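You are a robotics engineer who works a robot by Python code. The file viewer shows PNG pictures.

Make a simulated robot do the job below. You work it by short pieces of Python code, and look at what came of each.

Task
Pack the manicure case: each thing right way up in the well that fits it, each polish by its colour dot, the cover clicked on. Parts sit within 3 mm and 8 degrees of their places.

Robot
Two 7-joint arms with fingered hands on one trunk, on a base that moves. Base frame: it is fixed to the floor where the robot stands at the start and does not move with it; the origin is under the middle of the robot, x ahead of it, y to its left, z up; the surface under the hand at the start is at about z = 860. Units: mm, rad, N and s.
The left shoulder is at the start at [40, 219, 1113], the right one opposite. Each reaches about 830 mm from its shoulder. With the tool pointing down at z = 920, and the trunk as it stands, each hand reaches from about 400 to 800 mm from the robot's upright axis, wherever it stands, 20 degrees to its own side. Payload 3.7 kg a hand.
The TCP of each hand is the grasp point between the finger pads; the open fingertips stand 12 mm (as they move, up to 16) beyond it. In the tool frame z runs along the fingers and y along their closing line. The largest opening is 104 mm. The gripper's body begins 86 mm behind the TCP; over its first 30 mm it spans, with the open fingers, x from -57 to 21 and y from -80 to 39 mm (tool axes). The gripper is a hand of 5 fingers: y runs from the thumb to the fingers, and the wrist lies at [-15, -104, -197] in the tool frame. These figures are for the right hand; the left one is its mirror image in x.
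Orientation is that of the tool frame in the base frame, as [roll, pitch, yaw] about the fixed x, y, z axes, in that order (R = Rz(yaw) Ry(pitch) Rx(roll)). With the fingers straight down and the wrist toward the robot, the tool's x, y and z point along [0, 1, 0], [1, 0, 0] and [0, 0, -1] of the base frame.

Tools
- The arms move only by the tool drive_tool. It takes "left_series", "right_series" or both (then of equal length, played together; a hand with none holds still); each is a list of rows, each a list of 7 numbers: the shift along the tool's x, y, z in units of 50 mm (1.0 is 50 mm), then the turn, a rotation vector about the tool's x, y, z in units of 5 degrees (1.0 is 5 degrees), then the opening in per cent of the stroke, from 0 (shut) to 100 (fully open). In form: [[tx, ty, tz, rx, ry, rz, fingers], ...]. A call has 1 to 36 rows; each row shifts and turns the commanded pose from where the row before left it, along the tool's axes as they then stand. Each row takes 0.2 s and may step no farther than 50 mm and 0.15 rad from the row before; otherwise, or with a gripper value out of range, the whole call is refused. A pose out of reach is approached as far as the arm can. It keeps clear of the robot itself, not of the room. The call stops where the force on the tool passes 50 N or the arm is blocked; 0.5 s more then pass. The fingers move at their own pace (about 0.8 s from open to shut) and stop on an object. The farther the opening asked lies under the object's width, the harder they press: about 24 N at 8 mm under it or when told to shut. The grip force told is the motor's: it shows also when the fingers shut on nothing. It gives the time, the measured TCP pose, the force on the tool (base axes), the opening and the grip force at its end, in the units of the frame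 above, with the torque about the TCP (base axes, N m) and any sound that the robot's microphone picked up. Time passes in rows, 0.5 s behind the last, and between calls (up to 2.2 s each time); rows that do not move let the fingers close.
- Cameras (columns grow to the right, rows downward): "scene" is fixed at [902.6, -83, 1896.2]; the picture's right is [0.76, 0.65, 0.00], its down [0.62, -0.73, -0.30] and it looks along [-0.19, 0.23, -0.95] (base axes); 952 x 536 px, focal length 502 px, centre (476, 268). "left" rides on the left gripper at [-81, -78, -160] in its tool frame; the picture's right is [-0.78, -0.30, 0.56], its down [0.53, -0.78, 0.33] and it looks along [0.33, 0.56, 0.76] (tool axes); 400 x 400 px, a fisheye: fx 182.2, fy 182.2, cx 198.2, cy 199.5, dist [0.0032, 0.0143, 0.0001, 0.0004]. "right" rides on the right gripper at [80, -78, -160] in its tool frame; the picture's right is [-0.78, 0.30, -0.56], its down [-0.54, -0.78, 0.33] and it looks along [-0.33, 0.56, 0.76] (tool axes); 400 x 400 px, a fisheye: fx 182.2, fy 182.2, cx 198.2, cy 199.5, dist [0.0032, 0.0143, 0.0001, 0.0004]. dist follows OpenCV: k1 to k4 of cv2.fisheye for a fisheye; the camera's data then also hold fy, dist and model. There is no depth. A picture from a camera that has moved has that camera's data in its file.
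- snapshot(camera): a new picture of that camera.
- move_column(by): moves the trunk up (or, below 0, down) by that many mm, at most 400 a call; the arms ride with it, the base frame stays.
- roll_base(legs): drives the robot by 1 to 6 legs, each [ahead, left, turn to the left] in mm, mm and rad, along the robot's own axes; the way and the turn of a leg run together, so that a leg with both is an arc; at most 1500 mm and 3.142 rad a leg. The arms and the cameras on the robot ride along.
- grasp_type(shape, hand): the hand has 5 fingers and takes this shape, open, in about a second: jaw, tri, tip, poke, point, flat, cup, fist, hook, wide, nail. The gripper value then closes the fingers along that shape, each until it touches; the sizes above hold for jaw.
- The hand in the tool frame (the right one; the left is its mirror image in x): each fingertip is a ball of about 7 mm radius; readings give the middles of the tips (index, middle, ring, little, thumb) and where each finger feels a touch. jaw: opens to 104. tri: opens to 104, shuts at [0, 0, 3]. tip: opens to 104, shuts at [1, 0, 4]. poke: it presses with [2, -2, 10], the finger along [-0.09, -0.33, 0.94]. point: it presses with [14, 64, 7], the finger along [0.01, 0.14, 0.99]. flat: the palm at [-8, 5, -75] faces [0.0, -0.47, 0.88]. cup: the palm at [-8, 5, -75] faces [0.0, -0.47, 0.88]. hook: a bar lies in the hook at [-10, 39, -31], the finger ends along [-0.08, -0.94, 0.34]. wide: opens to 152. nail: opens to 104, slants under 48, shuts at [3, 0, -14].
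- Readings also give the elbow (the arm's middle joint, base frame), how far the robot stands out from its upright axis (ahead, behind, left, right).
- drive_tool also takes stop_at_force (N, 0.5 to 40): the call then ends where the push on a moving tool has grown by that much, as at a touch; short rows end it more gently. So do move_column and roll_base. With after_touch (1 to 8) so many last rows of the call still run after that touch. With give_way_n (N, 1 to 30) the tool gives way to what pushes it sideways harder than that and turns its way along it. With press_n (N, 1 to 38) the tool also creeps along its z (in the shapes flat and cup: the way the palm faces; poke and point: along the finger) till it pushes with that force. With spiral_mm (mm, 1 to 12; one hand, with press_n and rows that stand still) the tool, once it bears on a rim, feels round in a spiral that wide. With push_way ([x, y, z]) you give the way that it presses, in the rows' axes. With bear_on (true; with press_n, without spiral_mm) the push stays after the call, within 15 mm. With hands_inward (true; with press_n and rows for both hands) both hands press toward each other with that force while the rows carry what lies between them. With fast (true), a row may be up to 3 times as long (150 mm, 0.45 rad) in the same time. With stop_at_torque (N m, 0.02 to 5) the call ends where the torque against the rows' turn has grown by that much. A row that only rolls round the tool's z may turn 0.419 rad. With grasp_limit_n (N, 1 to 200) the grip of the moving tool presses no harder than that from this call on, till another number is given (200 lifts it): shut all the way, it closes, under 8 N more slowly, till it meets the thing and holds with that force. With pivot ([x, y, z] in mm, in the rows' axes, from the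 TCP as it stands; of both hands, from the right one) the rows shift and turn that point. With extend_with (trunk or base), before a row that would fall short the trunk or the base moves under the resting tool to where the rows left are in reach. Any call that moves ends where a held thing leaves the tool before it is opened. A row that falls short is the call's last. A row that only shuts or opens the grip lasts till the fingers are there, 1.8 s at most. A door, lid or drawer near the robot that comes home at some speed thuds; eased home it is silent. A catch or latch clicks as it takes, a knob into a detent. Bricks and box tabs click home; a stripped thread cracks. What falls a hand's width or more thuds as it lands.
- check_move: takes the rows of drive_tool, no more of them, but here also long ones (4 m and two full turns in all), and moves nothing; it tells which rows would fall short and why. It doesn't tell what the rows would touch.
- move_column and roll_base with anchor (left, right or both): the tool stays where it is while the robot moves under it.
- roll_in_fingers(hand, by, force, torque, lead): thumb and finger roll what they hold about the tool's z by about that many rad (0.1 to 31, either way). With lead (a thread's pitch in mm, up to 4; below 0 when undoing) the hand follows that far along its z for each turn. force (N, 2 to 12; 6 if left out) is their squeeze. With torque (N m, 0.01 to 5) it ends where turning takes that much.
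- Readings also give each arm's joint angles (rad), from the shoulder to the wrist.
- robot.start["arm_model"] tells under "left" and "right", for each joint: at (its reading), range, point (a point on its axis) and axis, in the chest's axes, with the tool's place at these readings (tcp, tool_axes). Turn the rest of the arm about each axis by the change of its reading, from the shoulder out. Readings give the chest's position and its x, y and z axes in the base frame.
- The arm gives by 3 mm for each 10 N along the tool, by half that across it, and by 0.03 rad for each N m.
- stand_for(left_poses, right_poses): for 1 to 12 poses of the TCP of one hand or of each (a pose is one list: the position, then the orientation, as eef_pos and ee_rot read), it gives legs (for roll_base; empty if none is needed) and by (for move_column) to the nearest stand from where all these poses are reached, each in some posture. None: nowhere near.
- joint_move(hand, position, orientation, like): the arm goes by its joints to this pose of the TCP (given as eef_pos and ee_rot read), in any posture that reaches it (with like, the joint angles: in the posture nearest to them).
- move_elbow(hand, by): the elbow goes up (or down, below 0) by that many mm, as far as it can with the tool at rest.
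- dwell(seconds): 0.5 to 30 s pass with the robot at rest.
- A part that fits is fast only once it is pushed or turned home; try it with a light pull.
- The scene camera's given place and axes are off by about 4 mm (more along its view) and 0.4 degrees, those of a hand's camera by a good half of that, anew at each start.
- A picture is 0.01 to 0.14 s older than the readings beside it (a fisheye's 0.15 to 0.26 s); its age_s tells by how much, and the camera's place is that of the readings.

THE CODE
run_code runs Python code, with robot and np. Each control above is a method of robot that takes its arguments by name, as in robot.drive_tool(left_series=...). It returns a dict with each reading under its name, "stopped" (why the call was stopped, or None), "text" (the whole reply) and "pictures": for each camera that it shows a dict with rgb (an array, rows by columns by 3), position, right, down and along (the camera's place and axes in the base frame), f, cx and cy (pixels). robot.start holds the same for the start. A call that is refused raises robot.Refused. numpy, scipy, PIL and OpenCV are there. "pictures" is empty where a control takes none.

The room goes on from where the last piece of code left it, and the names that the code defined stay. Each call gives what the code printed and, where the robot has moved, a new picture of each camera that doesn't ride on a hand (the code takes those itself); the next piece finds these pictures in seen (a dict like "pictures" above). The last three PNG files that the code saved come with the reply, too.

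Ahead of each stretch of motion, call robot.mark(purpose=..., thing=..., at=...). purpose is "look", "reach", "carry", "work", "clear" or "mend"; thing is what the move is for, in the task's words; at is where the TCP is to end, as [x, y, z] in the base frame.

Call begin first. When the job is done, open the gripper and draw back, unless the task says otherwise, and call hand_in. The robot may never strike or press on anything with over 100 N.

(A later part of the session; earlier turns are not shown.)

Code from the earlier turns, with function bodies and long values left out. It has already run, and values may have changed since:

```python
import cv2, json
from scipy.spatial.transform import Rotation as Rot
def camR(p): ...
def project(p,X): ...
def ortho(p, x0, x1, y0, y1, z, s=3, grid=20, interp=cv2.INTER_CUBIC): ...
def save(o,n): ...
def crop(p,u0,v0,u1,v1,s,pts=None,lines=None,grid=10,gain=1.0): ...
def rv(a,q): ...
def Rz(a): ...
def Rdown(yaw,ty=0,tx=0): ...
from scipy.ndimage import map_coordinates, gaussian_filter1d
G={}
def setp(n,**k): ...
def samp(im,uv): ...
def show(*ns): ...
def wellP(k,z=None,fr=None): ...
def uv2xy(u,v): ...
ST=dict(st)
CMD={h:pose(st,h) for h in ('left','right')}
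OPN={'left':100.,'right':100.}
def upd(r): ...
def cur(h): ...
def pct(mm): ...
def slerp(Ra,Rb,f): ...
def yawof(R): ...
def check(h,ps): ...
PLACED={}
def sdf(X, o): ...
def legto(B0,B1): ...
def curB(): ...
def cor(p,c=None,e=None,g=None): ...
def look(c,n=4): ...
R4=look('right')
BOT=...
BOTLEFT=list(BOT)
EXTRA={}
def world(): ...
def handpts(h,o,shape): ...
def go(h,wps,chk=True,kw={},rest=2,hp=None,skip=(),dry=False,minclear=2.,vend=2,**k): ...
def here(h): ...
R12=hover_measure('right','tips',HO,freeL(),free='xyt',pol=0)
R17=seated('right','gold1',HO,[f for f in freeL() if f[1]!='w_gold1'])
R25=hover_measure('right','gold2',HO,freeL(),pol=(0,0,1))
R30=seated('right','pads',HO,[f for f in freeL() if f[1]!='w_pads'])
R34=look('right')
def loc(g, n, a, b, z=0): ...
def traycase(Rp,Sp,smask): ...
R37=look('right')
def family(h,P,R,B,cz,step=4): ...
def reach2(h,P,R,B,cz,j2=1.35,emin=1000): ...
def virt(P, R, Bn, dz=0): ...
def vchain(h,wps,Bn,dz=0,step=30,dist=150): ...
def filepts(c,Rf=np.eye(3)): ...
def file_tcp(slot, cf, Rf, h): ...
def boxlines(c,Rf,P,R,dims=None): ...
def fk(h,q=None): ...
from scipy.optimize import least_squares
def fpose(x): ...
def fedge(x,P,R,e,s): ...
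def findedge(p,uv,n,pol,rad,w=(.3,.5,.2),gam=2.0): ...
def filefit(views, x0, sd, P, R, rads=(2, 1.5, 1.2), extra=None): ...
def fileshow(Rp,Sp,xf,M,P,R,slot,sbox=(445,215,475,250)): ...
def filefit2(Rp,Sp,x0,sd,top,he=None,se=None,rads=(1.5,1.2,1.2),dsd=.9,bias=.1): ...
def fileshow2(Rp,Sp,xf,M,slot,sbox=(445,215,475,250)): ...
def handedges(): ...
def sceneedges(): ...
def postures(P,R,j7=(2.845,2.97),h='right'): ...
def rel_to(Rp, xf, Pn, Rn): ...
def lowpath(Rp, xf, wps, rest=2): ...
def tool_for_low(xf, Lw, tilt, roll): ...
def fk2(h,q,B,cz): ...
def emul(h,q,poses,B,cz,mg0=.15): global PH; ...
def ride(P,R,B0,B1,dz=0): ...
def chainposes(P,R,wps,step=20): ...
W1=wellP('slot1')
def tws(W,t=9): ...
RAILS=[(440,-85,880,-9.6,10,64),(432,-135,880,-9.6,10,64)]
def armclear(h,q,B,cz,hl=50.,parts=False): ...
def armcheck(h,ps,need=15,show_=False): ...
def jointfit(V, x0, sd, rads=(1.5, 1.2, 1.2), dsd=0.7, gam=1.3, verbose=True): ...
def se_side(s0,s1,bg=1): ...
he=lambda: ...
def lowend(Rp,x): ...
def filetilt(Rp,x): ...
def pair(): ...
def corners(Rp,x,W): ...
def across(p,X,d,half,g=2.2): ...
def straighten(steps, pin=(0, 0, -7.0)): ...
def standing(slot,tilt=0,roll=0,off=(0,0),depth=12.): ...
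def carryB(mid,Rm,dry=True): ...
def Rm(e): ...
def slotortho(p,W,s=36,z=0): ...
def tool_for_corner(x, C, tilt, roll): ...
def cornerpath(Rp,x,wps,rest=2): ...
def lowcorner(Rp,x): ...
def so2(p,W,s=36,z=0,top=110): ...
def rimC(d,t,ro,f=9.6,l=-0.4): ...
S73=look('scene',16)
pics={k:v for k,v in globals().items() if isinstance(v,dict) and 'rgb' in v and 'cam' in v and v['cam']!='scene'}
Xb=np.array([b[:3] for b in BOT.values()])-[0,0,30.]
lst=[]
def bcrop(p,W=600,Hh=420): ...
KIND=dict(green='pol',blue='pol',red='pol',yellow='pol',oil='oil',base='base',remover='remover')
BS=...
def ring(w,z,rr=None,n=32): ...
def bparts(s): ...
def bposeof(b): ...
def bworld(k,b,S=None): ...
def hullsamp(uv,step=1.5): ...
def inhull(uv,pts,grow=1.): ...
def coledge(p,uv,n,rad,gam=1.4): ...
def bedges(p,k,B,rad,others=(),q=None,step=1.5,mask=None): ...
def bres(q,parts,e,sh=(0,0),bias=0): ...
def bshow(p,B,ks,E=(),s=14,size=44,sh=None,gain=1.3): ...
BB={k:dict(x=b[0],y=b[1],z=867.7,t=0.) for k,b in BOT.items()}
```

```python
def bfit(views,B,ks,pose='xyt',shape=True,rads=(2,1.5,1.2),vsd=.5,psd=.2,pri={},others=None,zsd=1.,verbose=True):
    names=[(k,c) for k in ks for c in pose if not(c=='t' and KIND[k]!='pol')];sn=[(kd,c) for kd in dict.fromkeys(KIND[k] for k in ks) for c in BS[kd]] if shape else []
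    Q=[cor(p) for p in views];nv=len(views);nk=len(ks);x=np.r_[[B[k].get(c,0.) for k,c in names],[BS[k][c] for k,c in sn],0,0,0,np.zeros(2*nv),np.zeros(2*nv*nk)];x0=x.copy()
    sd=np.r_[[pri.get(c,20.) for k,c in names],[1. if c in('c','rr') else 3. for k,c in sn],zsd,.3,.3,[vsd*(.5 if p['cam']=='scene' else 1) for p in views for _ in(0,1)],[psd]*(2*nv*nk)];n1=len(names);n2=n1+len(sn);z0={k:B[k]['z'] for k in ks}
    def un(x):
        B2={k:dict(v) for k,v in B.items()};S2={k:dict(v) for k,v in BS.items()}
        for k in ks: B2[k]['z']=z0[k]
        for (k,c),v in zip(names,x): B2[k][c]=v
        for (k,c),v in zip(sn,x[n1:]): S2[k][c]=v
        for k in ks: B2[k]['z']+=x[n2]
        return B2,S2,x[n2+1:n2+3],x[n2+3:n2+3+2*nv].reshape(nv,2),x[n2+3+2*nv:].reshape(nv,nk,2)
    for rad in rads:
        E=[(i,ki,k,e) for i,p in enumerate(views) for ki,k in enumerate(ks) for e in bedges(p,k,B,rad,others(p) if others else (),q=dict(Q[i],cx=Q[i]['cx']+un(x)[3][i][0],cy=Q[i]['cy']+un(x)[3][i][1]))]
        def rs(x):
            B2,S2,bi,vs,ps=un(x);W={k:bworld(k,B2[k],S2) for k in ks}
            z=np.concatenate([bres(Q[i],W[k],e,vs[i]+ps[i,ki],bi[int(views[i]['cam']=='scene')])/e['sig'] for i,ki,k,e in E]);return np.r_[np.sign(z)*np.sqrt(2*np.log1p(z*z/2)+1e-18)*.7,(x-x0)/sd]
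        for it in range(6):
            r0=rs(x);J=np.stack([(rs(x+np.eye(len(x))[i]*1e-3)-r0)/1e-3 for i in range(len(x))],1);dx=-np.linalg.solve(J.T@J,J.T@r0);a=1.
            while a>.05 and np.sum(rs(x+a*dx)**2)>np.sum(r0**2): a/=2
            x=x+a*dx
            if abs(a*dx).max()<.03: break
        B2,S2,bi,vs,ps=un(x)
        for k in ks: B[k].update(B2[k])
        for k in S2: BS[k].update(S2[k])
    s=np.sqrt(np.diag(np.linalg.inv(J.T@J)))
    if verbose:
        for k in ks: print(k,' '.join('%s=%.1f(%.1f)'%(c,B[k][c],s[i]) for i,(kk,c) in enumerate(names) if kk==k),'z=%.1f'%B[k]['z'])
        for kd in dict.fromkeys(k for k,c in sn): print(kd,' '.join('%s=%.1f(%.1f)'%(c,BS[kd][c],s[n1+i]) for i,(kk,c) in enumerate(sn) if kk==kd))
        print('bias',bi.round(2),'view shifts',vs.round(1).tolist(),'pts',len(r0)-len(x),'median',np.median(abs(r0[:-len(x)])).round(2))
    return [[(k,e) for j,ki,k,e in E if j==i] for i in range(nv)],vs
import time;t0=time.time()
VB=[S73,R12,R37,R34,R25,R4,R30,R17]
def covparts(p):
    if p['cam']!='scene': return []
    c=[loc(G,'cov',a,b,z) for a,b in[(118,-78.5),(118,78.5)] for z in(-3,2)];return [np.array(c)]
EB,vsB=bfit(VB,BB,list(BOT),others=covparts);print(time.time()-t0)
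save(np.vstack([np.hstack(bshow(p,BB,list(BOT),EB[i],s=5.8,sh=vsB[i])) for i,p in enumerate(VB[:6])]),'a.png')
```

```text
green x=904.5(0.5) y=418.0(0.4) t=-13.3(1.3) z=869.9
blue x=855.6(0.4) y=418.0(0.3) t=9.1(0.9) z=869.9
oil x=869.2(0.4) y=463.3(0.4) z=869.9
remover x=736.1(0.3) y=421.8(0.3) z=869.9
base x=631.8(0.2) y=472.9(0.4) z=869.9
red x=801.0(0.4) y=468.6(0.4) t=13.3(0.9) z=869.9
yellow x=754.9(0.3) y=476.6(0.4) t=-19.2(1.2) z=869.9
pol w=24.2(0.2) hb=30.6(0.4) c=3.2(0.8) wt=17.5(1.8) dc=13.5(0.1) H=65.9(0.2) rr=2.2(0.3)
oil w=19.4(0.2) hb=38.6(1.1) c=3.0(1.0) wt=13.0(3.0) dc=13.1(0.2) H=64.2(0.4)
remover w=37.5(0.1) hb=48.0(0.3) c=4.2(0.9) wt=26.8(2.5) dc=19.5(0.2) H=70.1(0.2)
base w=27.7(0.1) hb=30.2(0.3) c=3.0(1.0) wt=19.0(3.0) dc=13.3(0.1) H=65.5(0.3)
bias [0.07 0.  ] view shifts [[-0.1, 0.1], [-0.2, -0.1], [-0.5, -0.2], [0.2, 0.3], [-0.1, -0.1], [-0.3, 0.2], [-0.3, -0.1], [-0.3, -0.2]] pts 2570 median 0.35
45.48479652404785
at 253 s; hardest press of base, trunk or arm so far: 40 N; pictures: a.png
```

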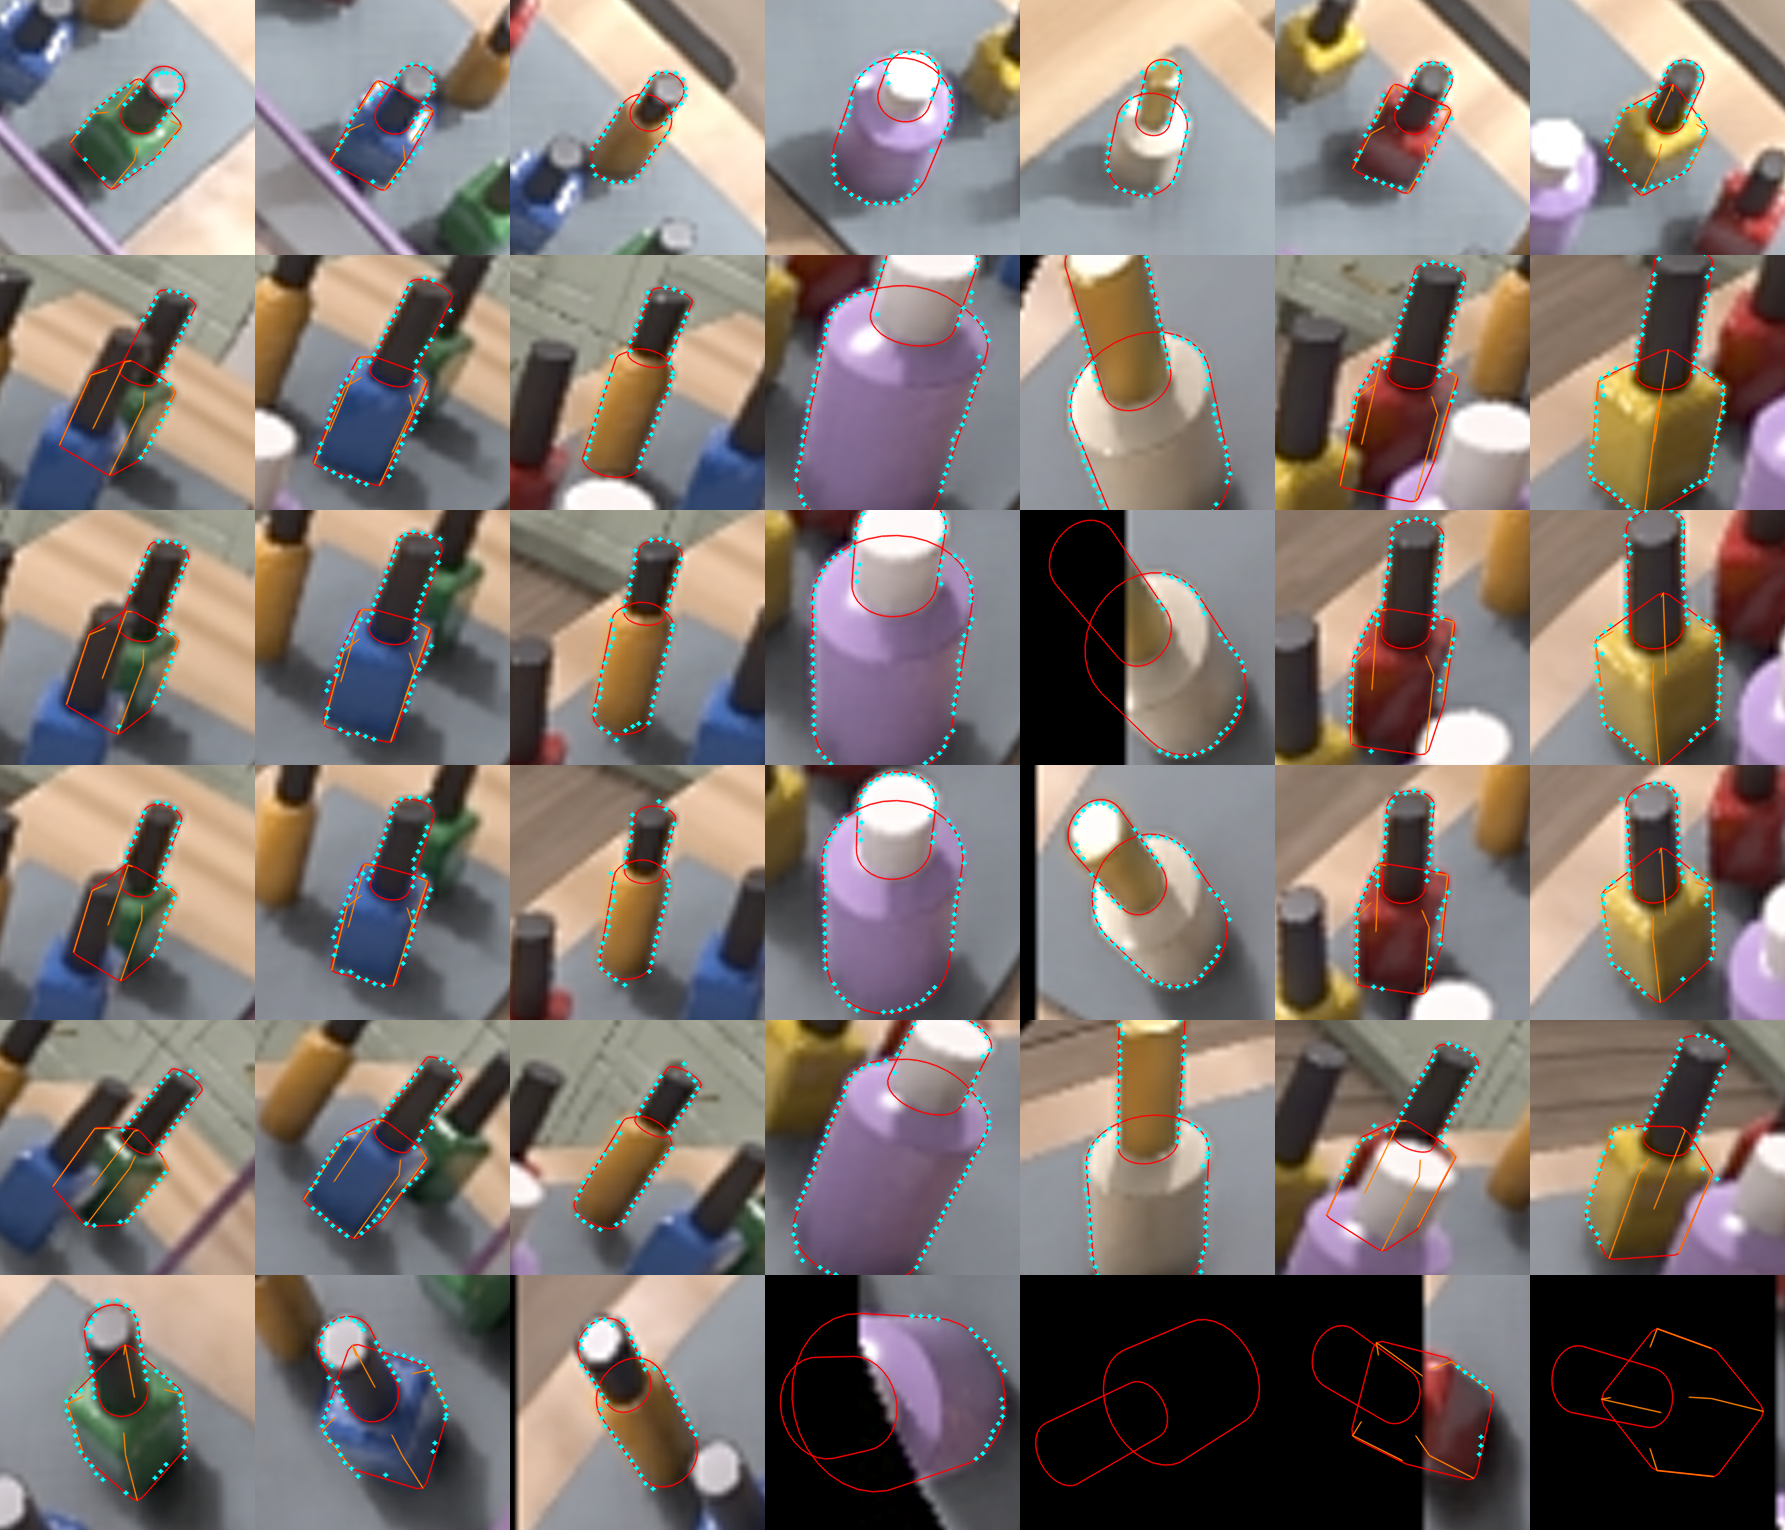

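```python
for k in BOT: b=BB[k];BOT[k]=(b['x'],b['y'],b['z']+BS[KIND[k]]['H'],BOT[k][3])
for k in BOT: print(k,np.round(BOT[k],1),wellP(k).round(1),end=' ');show('w_'+k)
EXTRA['fileBP']=(W1[0],W1[1],986.3,G['tray.t'],5,18)
print('left',here('left')[0].round(),Rot.from_matrix(here('left')[1]).as_euler('xyz',degrees=True).round(),ST['left_elbow'],ST['right_elbow'],curB(),ST['chest position'])
print([ (k,v) for k,v in ST.items() if 'stands out' in k or 'down, up' in k]);print(RAILS)
print({k:v for k,v in PLACED.items()})
o=ortho(cor(S73),520,720,120,400,924.3,s=5);save(o,'a.png')
o=ortho(cor(S73),-250,1150,-400,1000,861,s=.9,grid=100);save(o,'b.png')
```

```text
green [904.5 418.  935.9  26. ] [604.1 290.3 924.3] w_green a=-23.4(0.3) b=35.9(0.2) w=27.5(0.2) l=27.5(0.2)
blue [855.6 418.  935.9  26. ] [590.6 244.4 924.3] w_blue a=24.5(0.2) b=36.0(0.2) w=27.5(0.2) l=27.5(0.2)
oil [869.2 463.3 934.2  21. ] [665.5 222.5 924.3] w_oil a=24.4(0.3) b=-42.0(0.3) w=22.5(0.3)
remover [736.1 421.8 940.   38. ] [690.5 315.  924.3] w_remover a=-71.4(0.3) b=-40.0(0.2) w=39.2(0.3)
base [631.8 472.9 935.4  28. ] [677.8 264.7 924.3] w_base a=-19.6(0.2) b=-42.0(0.2) w=29.5(0.3)
red [801.  468.6 935.9  26. ] [617.6 336.3 924.3] w_red a=-71.3(0.3) b=35.9(0.2) w=27.5(0.2) l=27.5(0.2)
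yellow [754.9 476.6 935.9  26. ] [577.2 198.4 924.3] w_yellow a=72.3(0.3) b=35.9(0.2) w=27.5(0.2) l=27.5(0.2)
left [ 183.  378. 1182.] [180.  -0. 101.] [-150.6, 452.6, 1214.2] [312.3, -254.7, 947.1] (11.2, -60.0, np.float64(36.66929888837269)) [11.2, -59.1, 1227.6]
[('trunk travel left (down, up)', [-465.0, 7.0]), ('stands out', [643.0, 294.0, 585.0, 403.0])]
[(440, -85, 880, -9.6, 10, 64), (432, -135, 880, -9.6, 10, 64)]
{'pumice': ('pumiceP', 'pumice'), 'cream': ('creamP', 'cream'), 'buffer': ('bufferP', 'buffer'), 'wax': ('waxP', 'wax'), 'tips': ('tipsP', 'tips'), 'gold1': ('gold1P', 'gold1'), 'brush': ('brushP', 'brush'), 'gold2': ('gold2P', 'gold2'), 'pads': ('padsP', 'pads')}
at 253 s; hardest press of base, trunk or arm so far: 40 N; pictures: a.png, b.png
```

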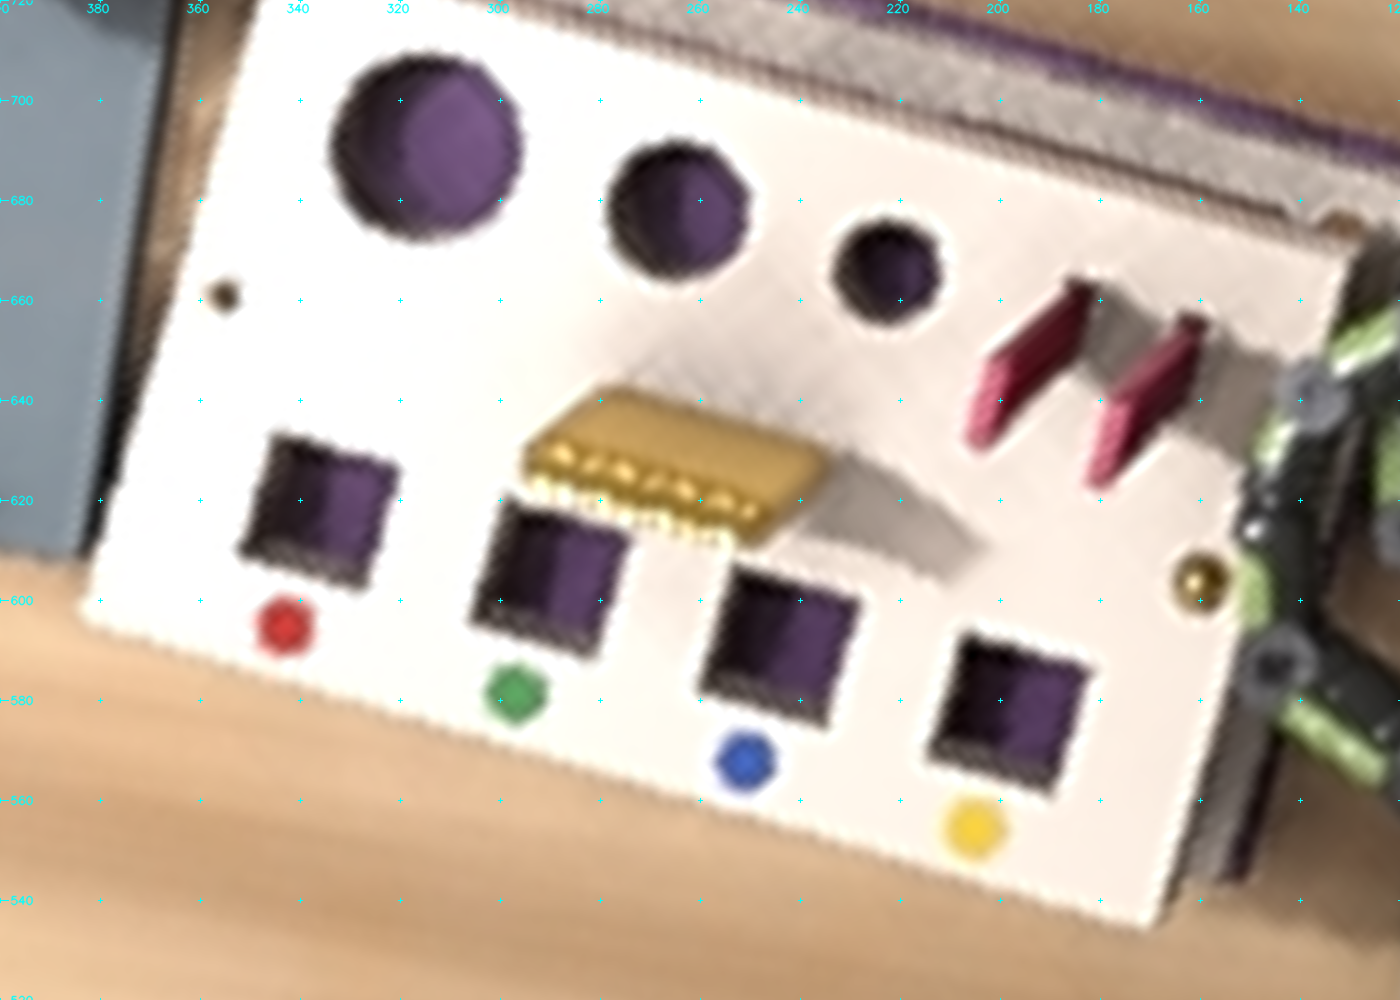

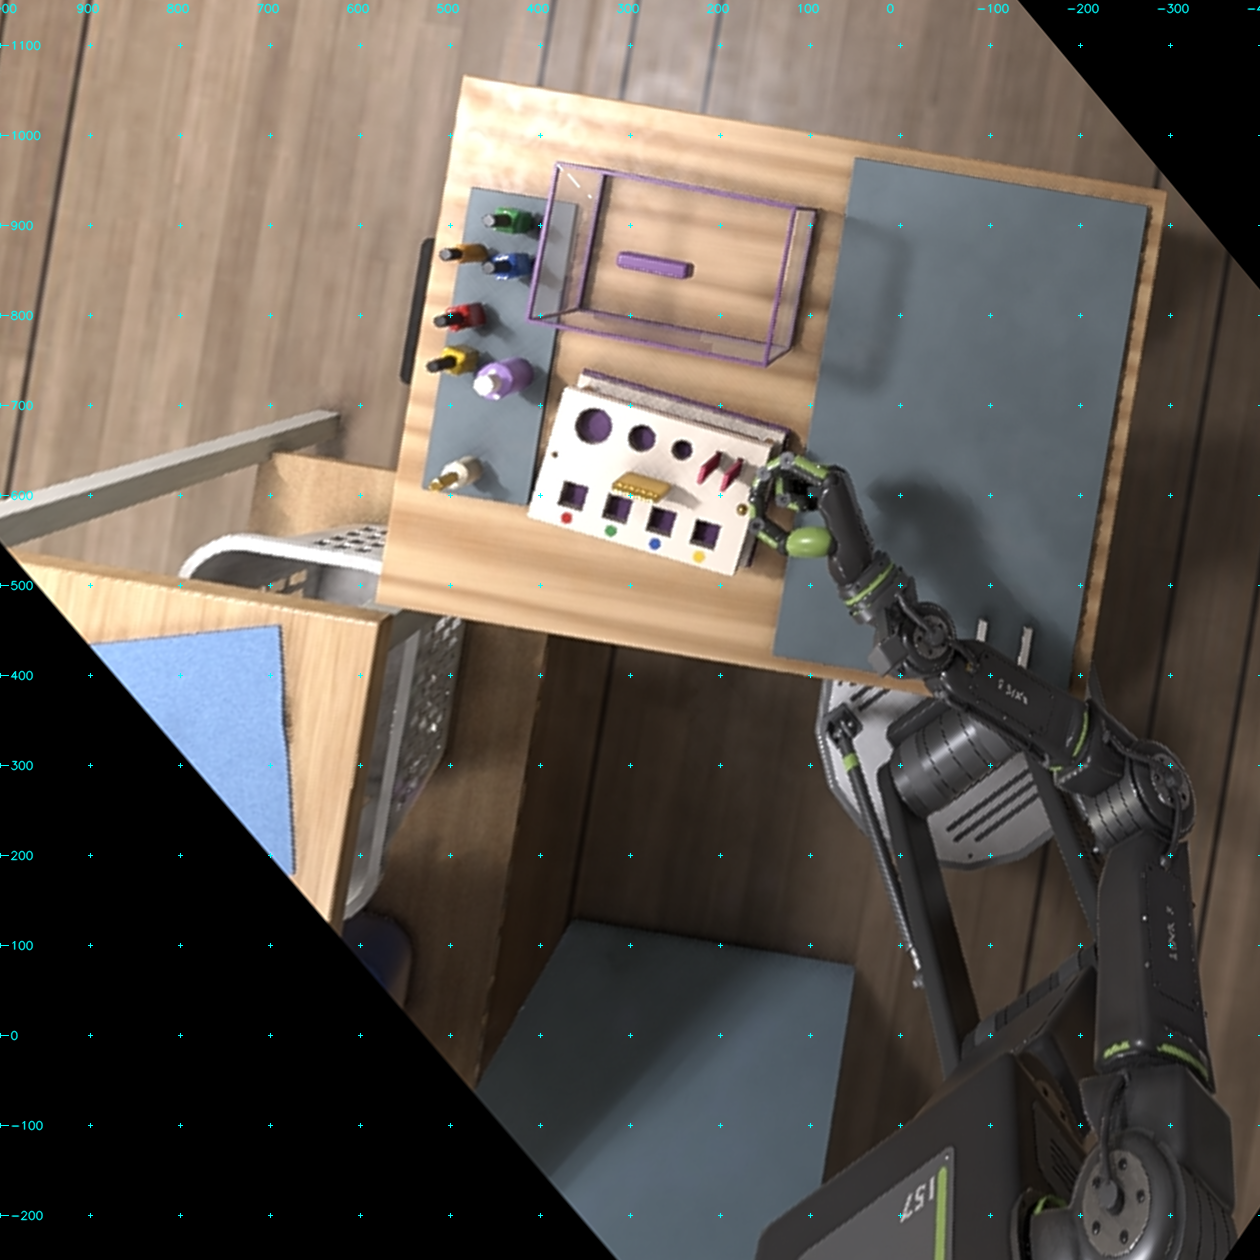

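```python
TW=G['tray.t']-180;ZW=G['tray.z']-12
DY={k:(TW-BB[k]['t'] if KIND[k]=='pol' else None) for k in BOT}
def bmargin(k,B,cz,ys=range(-20,91,10)):
    top=BOT[k][2];Wp=wellP(k);zt=ZW+BS[KIND[k]]['H']-6
    mp={y:min(reach2('right',[*BOT[k][:2],z],Rdown(y),B,cz) for z in(top-6,1045)) for y in ys}
    if DY[k] is not None: m={y:min(mp[y],*[reach2('right',[*Wp[:2],z],Rdown(y+DY[k]),B,cz) for z in(zt,1045)]) for y in ys}
    else: m={y:min(mp[y],*[reach2('right',[*Wp[:2],z],Rdown(y-15),B,cz) for z in(zt,1045)]) for y in ys}
    return m
t0=time.time();res=[]
for u,v,hd,cz in [(u,v,hd,cz) for u in(80,) for v in(200,250,300,350) for hd in(15,30,45,55) for cz in(1228,)]:
    B=(*uv2xy(u,v),hd);ms={k:bmargin(k,B,cz,range(0,91,15)) for k in('green','oil','yellow','red','base')}
    res.append((min(max(m.values()) for m in ms.values()),u,v,hd,cz,{k:(max(m,key=m.get),round(float(max(m.values())),2)) for k,m in ms.items()}))
for r_ in sorted(res,key=lambda a:-a[0])[:10]: print(round(r_[0],2),r_[1:])
print(time.time()-t0)
L73=look('left');save(crop(L73,0,0,400,400,2.5,grid=0),'a.png')
```

```text
0.13 (80, 200, 55, 1228, {'green': (0, 0.13), 'oil': (60, 0.18), 'yellow': (90, 0.2), 'red': (15, 0.28), 'base': (90, 0.43)})
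0.12 (80, 250, 45, 1228, {'green': (0, 0.12), 'oil': (45, 0.2), 'yellow': (90, 0.24), 'red': (15, 0.34), 'base': (75, 0.42)})
0.12 (80, 350, 45, 1228, {'green': (75, 0.14), 'oil': (75, 0.33), 'yellow': (90, 0.26), 'red': (0, 0.12), 'base': (90, 0.45)})
0.12 (80, 350, 30, 1228, {'green': (45, 0.12), 'oil': (45, 0.27), 'yellow': (90, 0.35), 'red': (0, 0.34), 'base': (75, 0.46)})
0.1 (80, 300, 55, 1228, {'green': (75, 0.1), 'oil': (75, 0.27), 'yellow': (90, 0.2), 'red': (0, 0.13), 'base': (90, 0.4)})
0.08 (80, 300, 45, 1228, {'green': (60, 0.08), 'oil': (60, 0.23), 'yellow': (90, 0.23), 'red': (0, 0.27), 'base': (90, 0.41)})
0.08 (80, 250, 55, 1228, {'green': (75, 0.08), 'oil': (75, 0.26), 'yellow': (90, 0.18), 'red': (0, 0.22), 'base': (90, 0.43)})
0.07 (80, 300, 30, 1228, {'green': (15, 0.07), 'oil': (15, 0.15), 'yellow': (90, 0.36), 'red': (15, 0.4), 'base': (90, 0.49)})
0.04 (80, 350, 55, 1228, {'green': (90, 0.18), 'oil': (90, 0.34), 'yellow': (90, 0.24), 'red': (90, 0.04), 'base': (90, 0.39)})
-9 (80, 200, 15, 1228, {'green': (0, -9.0), 'oil': (0, -9.0), 'yellow': (0, -9.0), 'red': (0, -9.0), 'base': (60, 0.34)})
7.868566513061523
at 253 s; hardest press of base, trunk or arm so far: 40 N; pictures: a.png
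```

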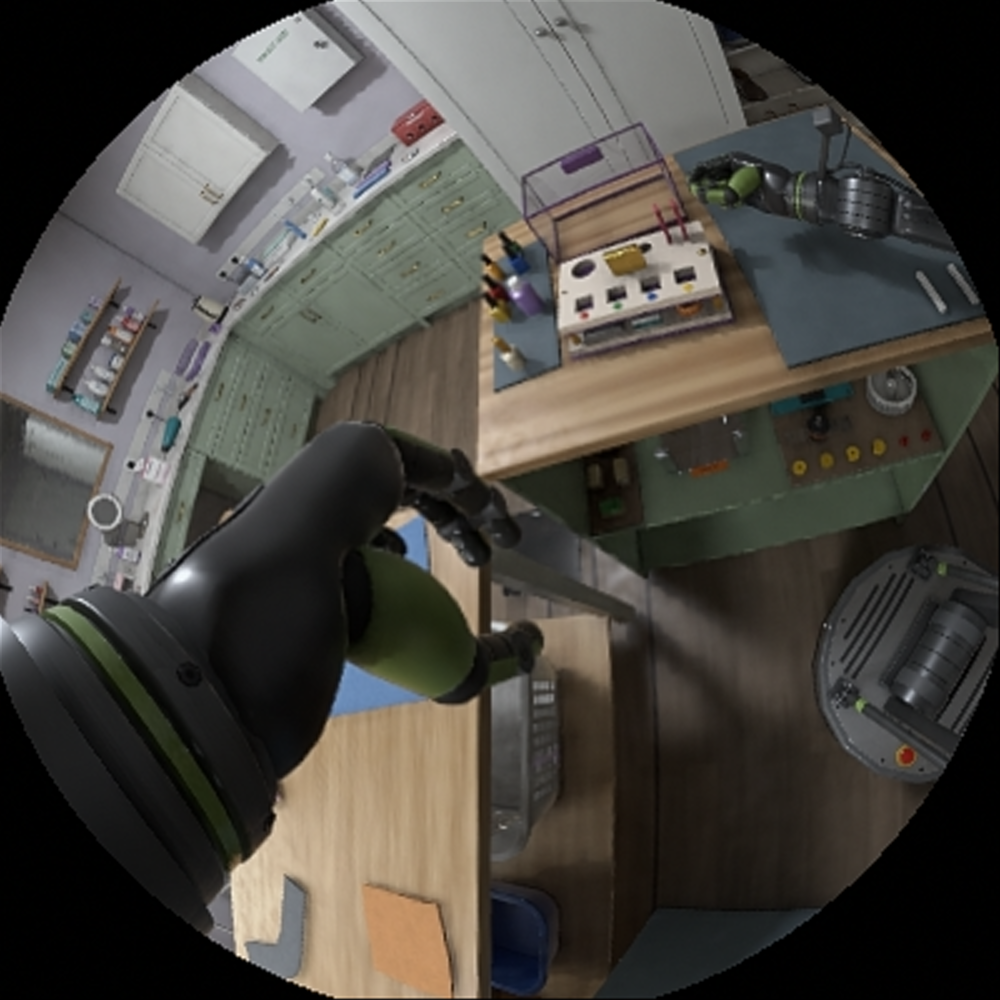

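```python
ys=list(range(-15,106,15))
for u,v,hd,cz in [(80,300,35,1228),(80,300,35,1170),(80,330,35,1228),(80,330,35,1170),(80,260,45,1228),(80,260,45,1170),(80,330,25,1200)]:
    B=(*uv2xy(u,v),hd);print((u,v,hd,cz),np.round(B),ys)
    for k in('green','oil'):
        print('  pick',k,[round(float(min(reach2('right',[*BOT[k][:2],z],Rdown(y),B,cz) for z in(930,1010))),2) for y in ys])
    for k in('yellow','green','red','oil'):
        print('  well',k,[round(float(min(reach2('right',[*wellP(k)[:2],z],Rdown(y),B,cz) for z in(972,1030))),2) for y in ys])
```

```text
(80, 300, 35, 1228) [129. 282.  35.] [-15, 0, 15, 30, 45, 60, 75, 90, 105]
  pick green [0.07, 0.2, 0.25, 0.22, 0.11, -9.0, -9.0, -9.0, -9.0]
  pick oil [0.11, 0.26, 0.34, 0.34, 0.25, 0.1, -9.0, -9.0, -9.0]
  well yellow [-9.0, -9.0, -9.0, -9.0, -9.0, 0.09, 0.19, 0.29, 0.36]
  well green [0.18, 0.11, 0.09, 0.09, 0.14, 0.21, 0.3, 0.41, 0.43]
  well red [0.33, 0.26, 0.22, 0.21, 0.25, 0.31, 0.4, 0.49, 0.48]
  well oil [0.24, 0.21, 0.21, 0.25, 0.32, 0.41, 0.43, 0.41, 0.37]
(80, 300, 35, 1170) [129. 282.  35.] [-15, 0, 15, 30, 45, 60, 75, 90, 105]
  pick green [0.14, 0.27, 0.32, 0.29, 0.18, 0.0, -9.0, -9.0, -9.0]
  pick oil [0.18, 0.33, 0.42, 0.41, 0.33, 0.17, -9.0, -9.0, -9.0]
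  well yellow [-9.0, -9.0, -9.0, -9.0, -9.0, 0.09, 0.19, 0.29, 0.31]
  well green [0.18, 0.11, 0.09, 0.09, 0.14, 0.21, 0.3, 0.41, 0.38]
  well red [0.33, 0.26, 0.22, 0.21, 0.25, 0.31, 0.4, 0.45, 0.44]
  well oil [0.24, 0.2, 0.21, 0.25, 0.32, 0.37, 0.36, 0.34, 0.35]
(80, 330, 35, 1228) [134. 312.  35.] [-15, 0, 15, 30, 45, 60, 75, 90, 105]
  pick green [0.25, 0.37, 0.42, 0.37, 0.25, 0.07, -9.0, -9.0, -9.0]
  pick oil [0.32, 0.46, 0.53, 0.52, 0.42, 0.25, 0.03, -9.0, -9.0]
  well yellow [-9.0, -9.0, -9.0, -9.0, -9.0, 0.09, 0.19, 0.29, 0.36]
  well green [0.09, 0.04, 0.02, 0.04, 0.09, 0.17, 0.27, 0.37, 0.42]
  well red [0.24, 0.18, 0.14, 0.15, 0.19, 0.26, 0.35, 0.45, 0.44]
  well oil [0.18, 0.17, 0.18, 0.23, 0.3, 0.4, 0.43, 0.38, 0.33]
(80, 330, 35, 1170) [134. 312.  35.] [-15, 0, 15, 30, 45, 60, 75, 90, 105]
  pick green [0.32, 0.45, 0.49, 0.45, 0.33, 0.14, -9.0, -9.0, -9.0]
  pick oil [0.39, 0.54, 0.61, 0.59, 0.49, 0.32, 0.1, -9.0, -9.0]
  well yellow [-9.0, -9.0, -9.0, -9.0, -9.0, 0.09, 0.19, 0.29, 0.3]
  well green [0.09, 0.04, 0.02, 0.04, 0.09, 0.17, 0.27, 0.37, 0.36]
  well red [0.24, 0.18, 0.14, 0.15, 0.19, 0.26, 0.35, 0.42, 0.4]
  well oil [0.18, 0.16, 0.18, 0.23, 0.3, 0.36, 0.37, 0.38, 0.33]
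(80, 260, 45, 1228) [122. 243.  45.] [-15, 0, 15, 30, 45, 60, 75, 90, 105]
  pick green [0.17, 0.31, 0.37, 0.35, 0.24, 0.07, -9.0, -9.0, -9.0]
  pick oil [0.19, 0.36, 0.44, 0.45, 0.37, 0.22, 0.01, -9.0, -9.0]
  well yellow [-9.0, -9.0, -9.0, -9.0, -9.0, 0.02, 0.12, 0.22, 0.32]
  well green [0.15, 0.08, 0.05, 0.05, 0.09, 0.15, 0.24, 0.34, 0.42]
  well red [0.31, 0.23, 0.19, 0.18, 0.2, 0.26, 0.34, 0.45, 0.45]
  well oil [0.14, 0.16, 0.16, 0.19, 0.25, 0.34, 0.43, 0.41, 0.35]
(80, 260, 45, 1170) [122. 243.  45.] [-15, 0, 15, 30, 45, 60, 75, 90, 105]
  pick green [0.24, 0.38, 0.44, 0.42, 0.31, 0.14, -9.0, -9.0, -9.0]
  pick oil [0.27, 0.43, 0.52, 0.52, 0.44, 0.29, 0.08, -9.0, -9.0]
  well yellow [-9.0, -9.0, -9.0, -9.0, -9.0, 0.02, 0.12, 0.22, 0.32]
  well green [0.15, 0.08, 0.05, 0.05, 0.09, 0.15, 0.24, 0.34, 0.35]
  well red [0.31, 0.23, 0.19, 0.18, 0.2, 0.26, 0.34, 0.41, 0.4]
  well oil [0.14, 0.12, 0.16, 0.19, 0.25, 0.34, 0.41, 0.41, 0.35]
(80, 330, 25, 1200) [134. 312.  25.] [-15, 0, 15, 30, 45, 60, 75, 90, 105]
  pick green [-9.0, 0.04, 0.09, 0.05, -9.0, -9.0, -9.0, -9.0, -9.0]
  pick oil [-9.0, 0.12, 0.2, 0.19, 0.09, -9.0, -9.0, -9.0, -9.0]
  well yellow [-9.0, -9.0, -9.0, 0.02, 0.09, 0.18, 0.28, 0.38, 0.36]
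  well green [0.24, 0.19, 0.16, 0.18, 0.22, 0.3, 0.4, 0.47, 0.46]
  well red [0.39, 0.33, 0.29, 0.29, 0.33, 0.4, 0.49, 0.53, 0.54]
  well oil [0.33, 0.3, 0.31, 0.35, 0.42, 0.46, 0.43, 0.42, 0.4]
at 253 s; hardest press of base, trunk or arm so far: 40 N; pictures: none, as the robot has not moved
```

```python
_world0=world
def bsolid(k,x,y,z,t):
    s=BS[KIND[k]];return {k+'cap':(x,y,z+s['H'],0,s['dc'],None),k+'body':(x,y,z+s['hb']+s['c'],t,s['w'],s['w'] if KIND[k]=='pol' else None)}
def world():
    O=_world0()
    for k in BOTLEFT: b=BB[k];O.update(bsolid(k,b['x'],b['y'],b['z'],b['t']))
    return O
def handclear(P,R,O,mm=28):
    Q,r=handpts('right',pct(mm),'tri');X=np.array(P)+Q@R.T;d={k:(sdf(X,o)-r).min() for k,o in O.items()};k=min(d,key=d.get);return round(float(d[k])),k
BE=(*uv2xy(80,315),35.);ORDER=['yellow','blue','green','red','oil','base','remover'];O=world();ys=list(range(-15,121,15));print(ys)
for k in ORDER:
    O={n:o for n,o in O.items() if not n.startswith(k)};zt=ZW+BS[KIND[k]]['H']-6
    print(k,'dy',DY[k] and round(DY[k]))
    print('  pick',[(round(float(min(reach2('right',[*BOT[k][:2],z],Rdown(y),BE,1228) for z in(930,1010))),2),handclear([*BOT[k][:2],BOT[k][2]-6],Rdown(y),O,30)[0]) for y in ys])
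    print('  well',[(round(float(min(reach2('right',[*wellP(k)[:2],z],Rdown(y),BE,1228) for z in(972,1030))),2),handclear([*wellP(k)[:2],zt],Rdown(y),O,24)[0]) for y in ys])
    O.update(bsolid(k,*wellP(k)[:2],ZW,TW))
```

```text
[-15, 0, 15, 30, 45, 60, 75, 90, 105, 120]
yellow dy 3
  pick [(0.57, 3), (0.65, 1), (0.74, 3), (0.7, 9), (0.71, 13), (0.73, 10), (0.73, 9), (0.69, 12), (0.42, 16), (0.15, 21)]
  well [(-9.0, 23), (-9.0, 23), (-9.0, 24), (-9.0, 25), (-9.0, 26), (0.08, 25), (0.18, 27), (0.29, 31), (0.38, 36), (0.3, 37)]
blue dy -25
  pick [(0.57, 3), (0.71, 5), (0.71, 3), (0.73, 6), (0.64, 4), (0.46, 2), (0.23, 4), (-9.0, 3), (-9.0, 7), (-9.0, 13)]
  well [(0.0, 4), (-9.0, 3), (-9.0, 3), (-9.0, 4), (0.04, 7), (0.12, 8), (0.22, 6), (0.32, 8), (0.38, 14), (0.33, 15)]
green dy -3
  pick [(0.16, 24), (0.29, 29), (0.33, 32), (0.3, 38), (0.18, 35), (0.0, 30), (-9.0, 23), (-9.0, 16), (-9.0, 11), (-9.0, 12)]
  well [(0.13, 4), (0.08, 3), (0.05, 3), (0.07, 6), (0.11, 11), (0.19, 8), (0.28, 6), (0.39, 8), (0.42, 14), (0.39, 10)]
red dy -30
  pick [(0.61, 21), (0.72, 21), (0.75, 21), (0.74, 25), (0.75, 28), (0.77, 32), (0.56, 37), (0.31, 42), (0.04, 44), (-9.0, 43)]
  well [(0.28, 29), (0.22, 32), (0.18, 27), (0.18, 20), (0.21, 13), (0.28, 8), (0.37, 6), (0.48, 8), (0.46, 14), (0.45, 21)]
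oil dy None
  pick [(0.21, 50), (0.36, 50), (0.44, 50), (0.43, 50), (0.34, 50), (0.18, 50), (-9.0, 50), (-9.0, 50), (-9.0, 50), (-9.0, 50)]
  well [(0.21, 9), (0.19, 11), (0.19, 15), (0.24, 9), (0.31, 2), (0.41, -2), (0.43, -3), (0.4, -2), (0.36, 3), (0.3, 8)]
base dy None
  pick [(0.48, 51), (0.52, 51), (0.58, 51), (0.55, 51), (0.55, 51), (0.59, 51), (0.66, 51), (0.68, 51), (0.68, 51), (0.68, 51)]
  well [(0.32, 9), (0.27, 10), (0.27, 12), (0.3, 15), (0.37, 10), (0.46, 5), (0.46, 3), (0.42, 6), (0.39, 11), (0.35, 9)]
remover dy None
  pick [(0.52, 46), (0.64, 42), (0.61, 38), (0.58, 40), (0.62, 44), (0.64, 41), (0.64, 40), (0.64, 42), (0.64, 45), (0.54, 47)]
  well [(0.43, 33), (0.4, 35), (0.37, 31), (0.4, 25), (0.45, 18), (0.49, 14), (0.48, 12), (0.48, 13), (0.44, 18), (0.43, 24)]
at 253 s; hardest press of base, trunk or arm so far: 40 N; pictures: none, as the robot has not moved
```

```python
ORDER=['oil','base','yellow','blue','green','red','remover']
YP=dict(oil=15,base=28,yellow=97,blue=38,green=15,red=15,remover=20)
YW=dict(oil=15,base=28,remover=20,yellow=97+DY['yellow'],blue=38+DY['blue']+90,green=15+DY['green']+90,red=15+DY['red']);print(YW)
Pv,Rv=virt([850,458,1055],Rdown(15),BE);print(Pv,yawof(Rv))
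P0,R0=here('right')
wps=[(P0+[8,-8,45],slerp(R0,Rv,.25),0),(Pv,Rv,0)]
ps=go('right',wps,dry=True,blend=40,minclear=-99);qs=armcheck('right',ps,need=10,show_=True)
print(check('right',ps))
print(legto(curB(),BE))
```

```text
{'oil': 15, 'base': 28, 'remover': 20, 'yellow': np.float64(99.87296441043647), 'blue': np.float64(102.6023849639897), 'green': np.float64(101.97839813287634), 'red': np.float64(-14.6610998412595)}
[ 724.80037177  121.61745986 1055.        ] 16.669298888372687
rows 18 clearance [('fileBP', (15.0, 0)), ('fileAP', (36.2, 0)), ('tray', (47.3, 0)), ('post1', (62.9, 0)), ('cover', (63.4, 17)), ('post7', (67.4, 0))]
arm clearance (elbow, forearm, wrist) [47. 39. 69.] end [ 1.4   0.56 -1.14  1.1   0.81 -1.36  0.82] elbow [ 487. -171. 1190.] jump 0.18
[ 0.25  0.43 -0.3   1.67 -0.38 -0.37  2.46] [47. 39. 69.]
[ 0.29  0.51 -0.36  1.7  -0.3  -0.44  2.44] [59. 56. 85.]
[ 0.36  0.63 -0.45  1.74 -0.16 -0.53  2.37] [ 86.  83. 111.]
[ 0.47  0.75 -0.56  1.78  0.02 -0.62  2.26] [119. 118. 143.]
[ 0.6   0.83 -0.65  1.79  0.2  -0.7   2.13] [147. 150. 174.]
[ 0.72  0.87 -0.74  1.77  0.36 -0.76  1.98] [168. 174. 201.]
[ 0.82  0.88 -0.8   1.73  0.49 -0.83  1.81] [182. 191. 223.]
[ 0.92  0.87 -0.85  1.67  0.61 -0.9   1.65] [193. 204. 245.]
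[ 1.01  0.85 -0.89  1.61  0.69 -0.99  1.49] [201. 214. 255.]
[ 1.1   0.81 -0.94  1.54  0.75 -1.07  1.35] [210. 224. 263.]
[ 1.18  0.77 -0.98  1.46  0.78 -1.15  1.22] [219. 236. 266.]
[ 1.25  0.71 -1.02  1.36  0.8  -1.23  1.1 ] [228. 246. 266.]
[ 1.31  0.66 -1.07  1.26  0.81 -1.29  0.98] [239. 255. 265.]
[ 1.36  0.61 -1.1   1.18  0.82 -1.33  0.89] [248. 261. 264.]
[ 1.39  0.58 -1.12  1.13  0.81 -1.35  0.84] [251. 260. 263.]
[ 1.4   0.56 -1.14  1.1   0.81 -1.36  0.82] [253. 260. 262.]
[ 1.4   0.56 -1.14  1.1   0.81 -1.36  0.82] [253. 260. 262.]
[ 1.4   0.56 -1.14  1.1   0.81 -1.36  0.82] [253. 260. 262.]
every row is in reach
right fingertips at the last pose, as now bent (base frame): [[728.0, 127.0, 1068.0], [725.0, 113.0, 1111.0], [728.0, 96.0, 1118.0], [730.0, 85.0, 1123.0], [718.0, 122.0, 1069.0]]
[306.61748327153146, 219.2538583157187, -0.029134761801984675]
at 253 s; hardest press of base, trunk or arm so far: 40 N; pictures: scene
```

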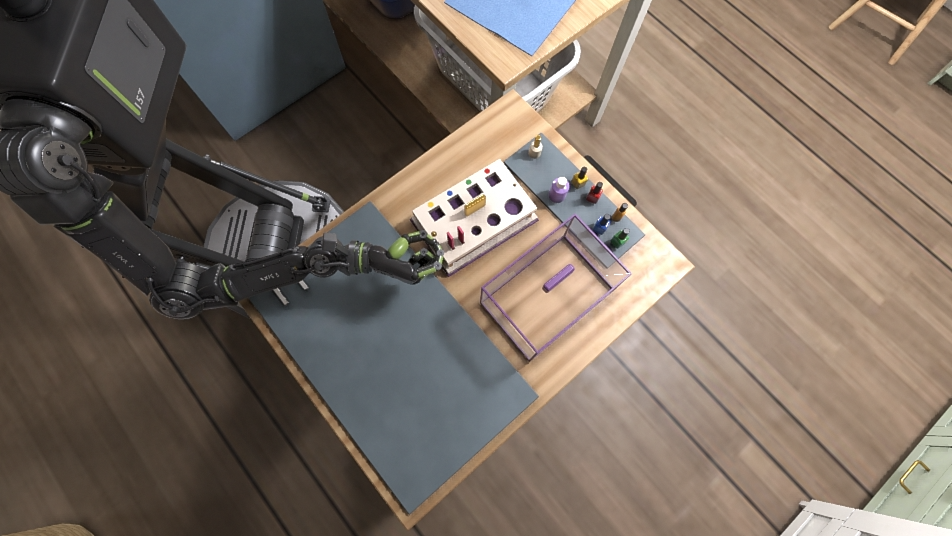

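```python
robot.mark(purpose='reach',thing='cuticle oil bottle',at=[*BOT['oil'][:2],BOT['oil'][2]-6])
wps=[(P0+[8,-8,45],slerp(R0,Rv,.25),10),(Pv,Rv,70)]
r=go('right',wps,blend=40,rest=0,vend=5,kw=dict(grasp_limit_n=10))
r=upd(robot.grasp_type(shape='tri',hand='right'));OPN['right']=100.
print(here('right')[0],ST['right_elbow'],ST['right_joint angles'],ST['right_fingertips'],ST['chest position'],ST['left_elbow'],here('left')[0])
```

```text
rows 16 clearance [('fileBP', (15.2, 0)), ('fileAP', (36.3, 0)), ('tray', (47.6, 0)), ('cover', (57.0, 15)), ('post1', (63.3, 0)), ('post7', (67.7, 0))]
right t=256.2 P [ 725.4  121.8 1055. ] yaw 16.4 err [-0.5  0.2 -0.1] [ 0.41  0.03 -0.27] F [-0.1, 0.2, -0.5] open 72.0 grip 0.0 | stopped: None
    right joints allow a turn about the tool's z of: [0.873, -1.222]
    hardest press of base, trunk or arm so far: 40 N
    stops so far: 1
[ 724.60934592  122.17681776 1055.1378649 ] [485.5, -176.6, 1193.7] [1.438, 0.571, -1.203, 1.107, 0.859, -1.337, 0.843] [[8.6, 57.9, 2.5], [-8.5, 54.3, 3.4], [-25.0, -6.7, -55.1], [-36.6, -8.0, -61.8], [-0.5, -58.4, 2.0]] [13.0, -58.4, 1227.0] [-153.2, 451.8, 1215.5] [ 183.20934592  377.57681776 1181.8378649 ]
at 257 s; hardest press of base, trunk or arm so far: 40 N; pictures: scene
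```

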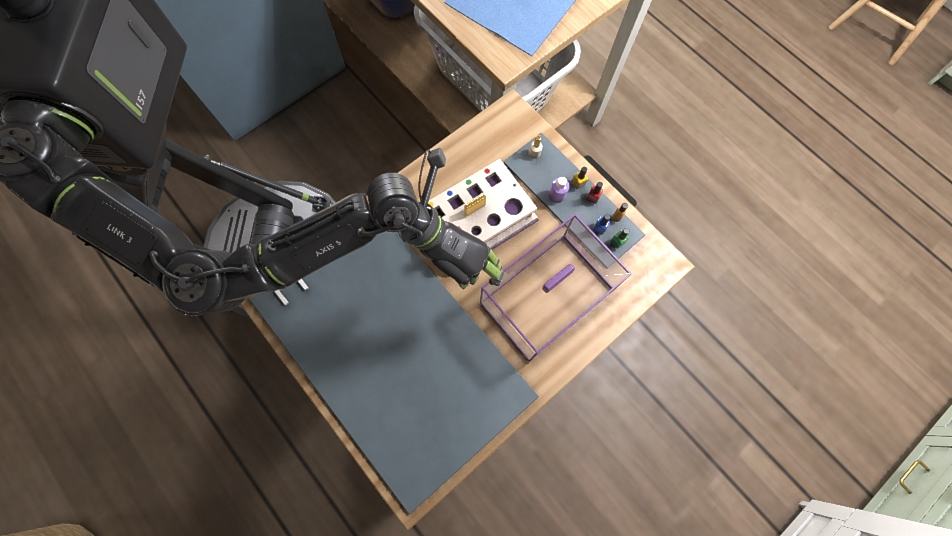

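```python
def ray(p,uv):
    q=cor(p);f=lambda d:project(q,q['position']+np.r_[d,1.]@camR(q)*100)-np.array(uv);d=least_squares(f,[0.,0.]).x;v=np.r_[d,1.]@camR(q);return q['position'],v/np.linalg.norm(v)
def onz(p,uv,z): o,d=ray(p,uv);return o+d*(z-o[2])/d[2]
def xy2uv(X): t=np.radians(-9.6);return np.round([X[0]*np.cos(t)+X[1]*np.sin(t),-X[0]*np.sin(t)+X[1]*np.cos(t)])
print('leg foot',xy2uv(onz(L73,(252,245),0)),'cabinet corner',xy2uv(onz(L73,(256,228),0)),xy2uv(onz(L73,(366,204),0)))
for z in(100,150,200): print('shelf z',z,xy2uv(onz(L73,(243.5,250),z)),xy2uv(onz(L73,(246,340),z)))
for z in(880,920,960): print('top z',z,xy2uv(onz(L73,(196,240),z)),xy2uv(onz(L73,(196,380),z)),'scene',xy2uv(onz(S73,(505,83),z)),xy2uv(onz(S73,(414,0),z)))
print([ (k,v) for k,v in ST.items() if 'stands out' in k])
```

```text
leg foot [289. 709.] cabinet corner [416. 666.] [ 412. -193.]
shelf z 100 [245. 744.] [-412.  737.]
shelf z 150 [238. 726.] [-392.  719.]
shelf z 200 [231. 708.] [-373.  701.]
top z 880 [183. 615.] [-275.  613.] scene [363. 640.] [ 27. 628.]
top z 920 [173. 588.] [-244.  586.] scene [384. 618.] [ 62. 606.]
top z 960 [164. 560.] [-214.  558.] scene [405. 596.] [ 96. 584.]
[('stands out', [755.0, 294.0, 585.0, 449.0])]
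at 257 s; hardest press of base, trunk or arm so far: 40 N; pictures: none, as the robot has not moved
```

```python
r=upd(robot.roll_base(legs=[legto(curB(),BE)]));print(r['stopped'],curB(),ST['chest position'],[l for l in r['text'].split('\n') if 'press' in l or 'sound' in l or 'bump' in l])
STAND='E';setp('stE',x=-1.1,y=0,z=-0.1,t=0)
for h in('left','right'): CMD[h]=cur(h)
print(here('right')[0].round(1),yawof(here('right')[1]),here('left')[0].round())
R74=look('right');S74=look('scene',6)
q=cor(R74);save(crop(q,0,0,400,400,2.6,grid=0,lines=[X[[0,8,16,24,0]] if len(X)!=36 else X[[1,4,7,10,1]] for k in BOT for X in bworld(k,BB[k])]),'a.png')
```

```text
None (138.4, 295.7, np.float64(34.09098881028398)) [138.6, 299.6, 1225.7] ['hardest press of base, trunk or arm so far: 40 N']
[ 856.3  453.6 1054.4] 14.220921064789408 [ 325.  728. 1180.]
at 260 s; hardest press of base, trunk or arm so far: 40 N; pictures: scene, a.png
```

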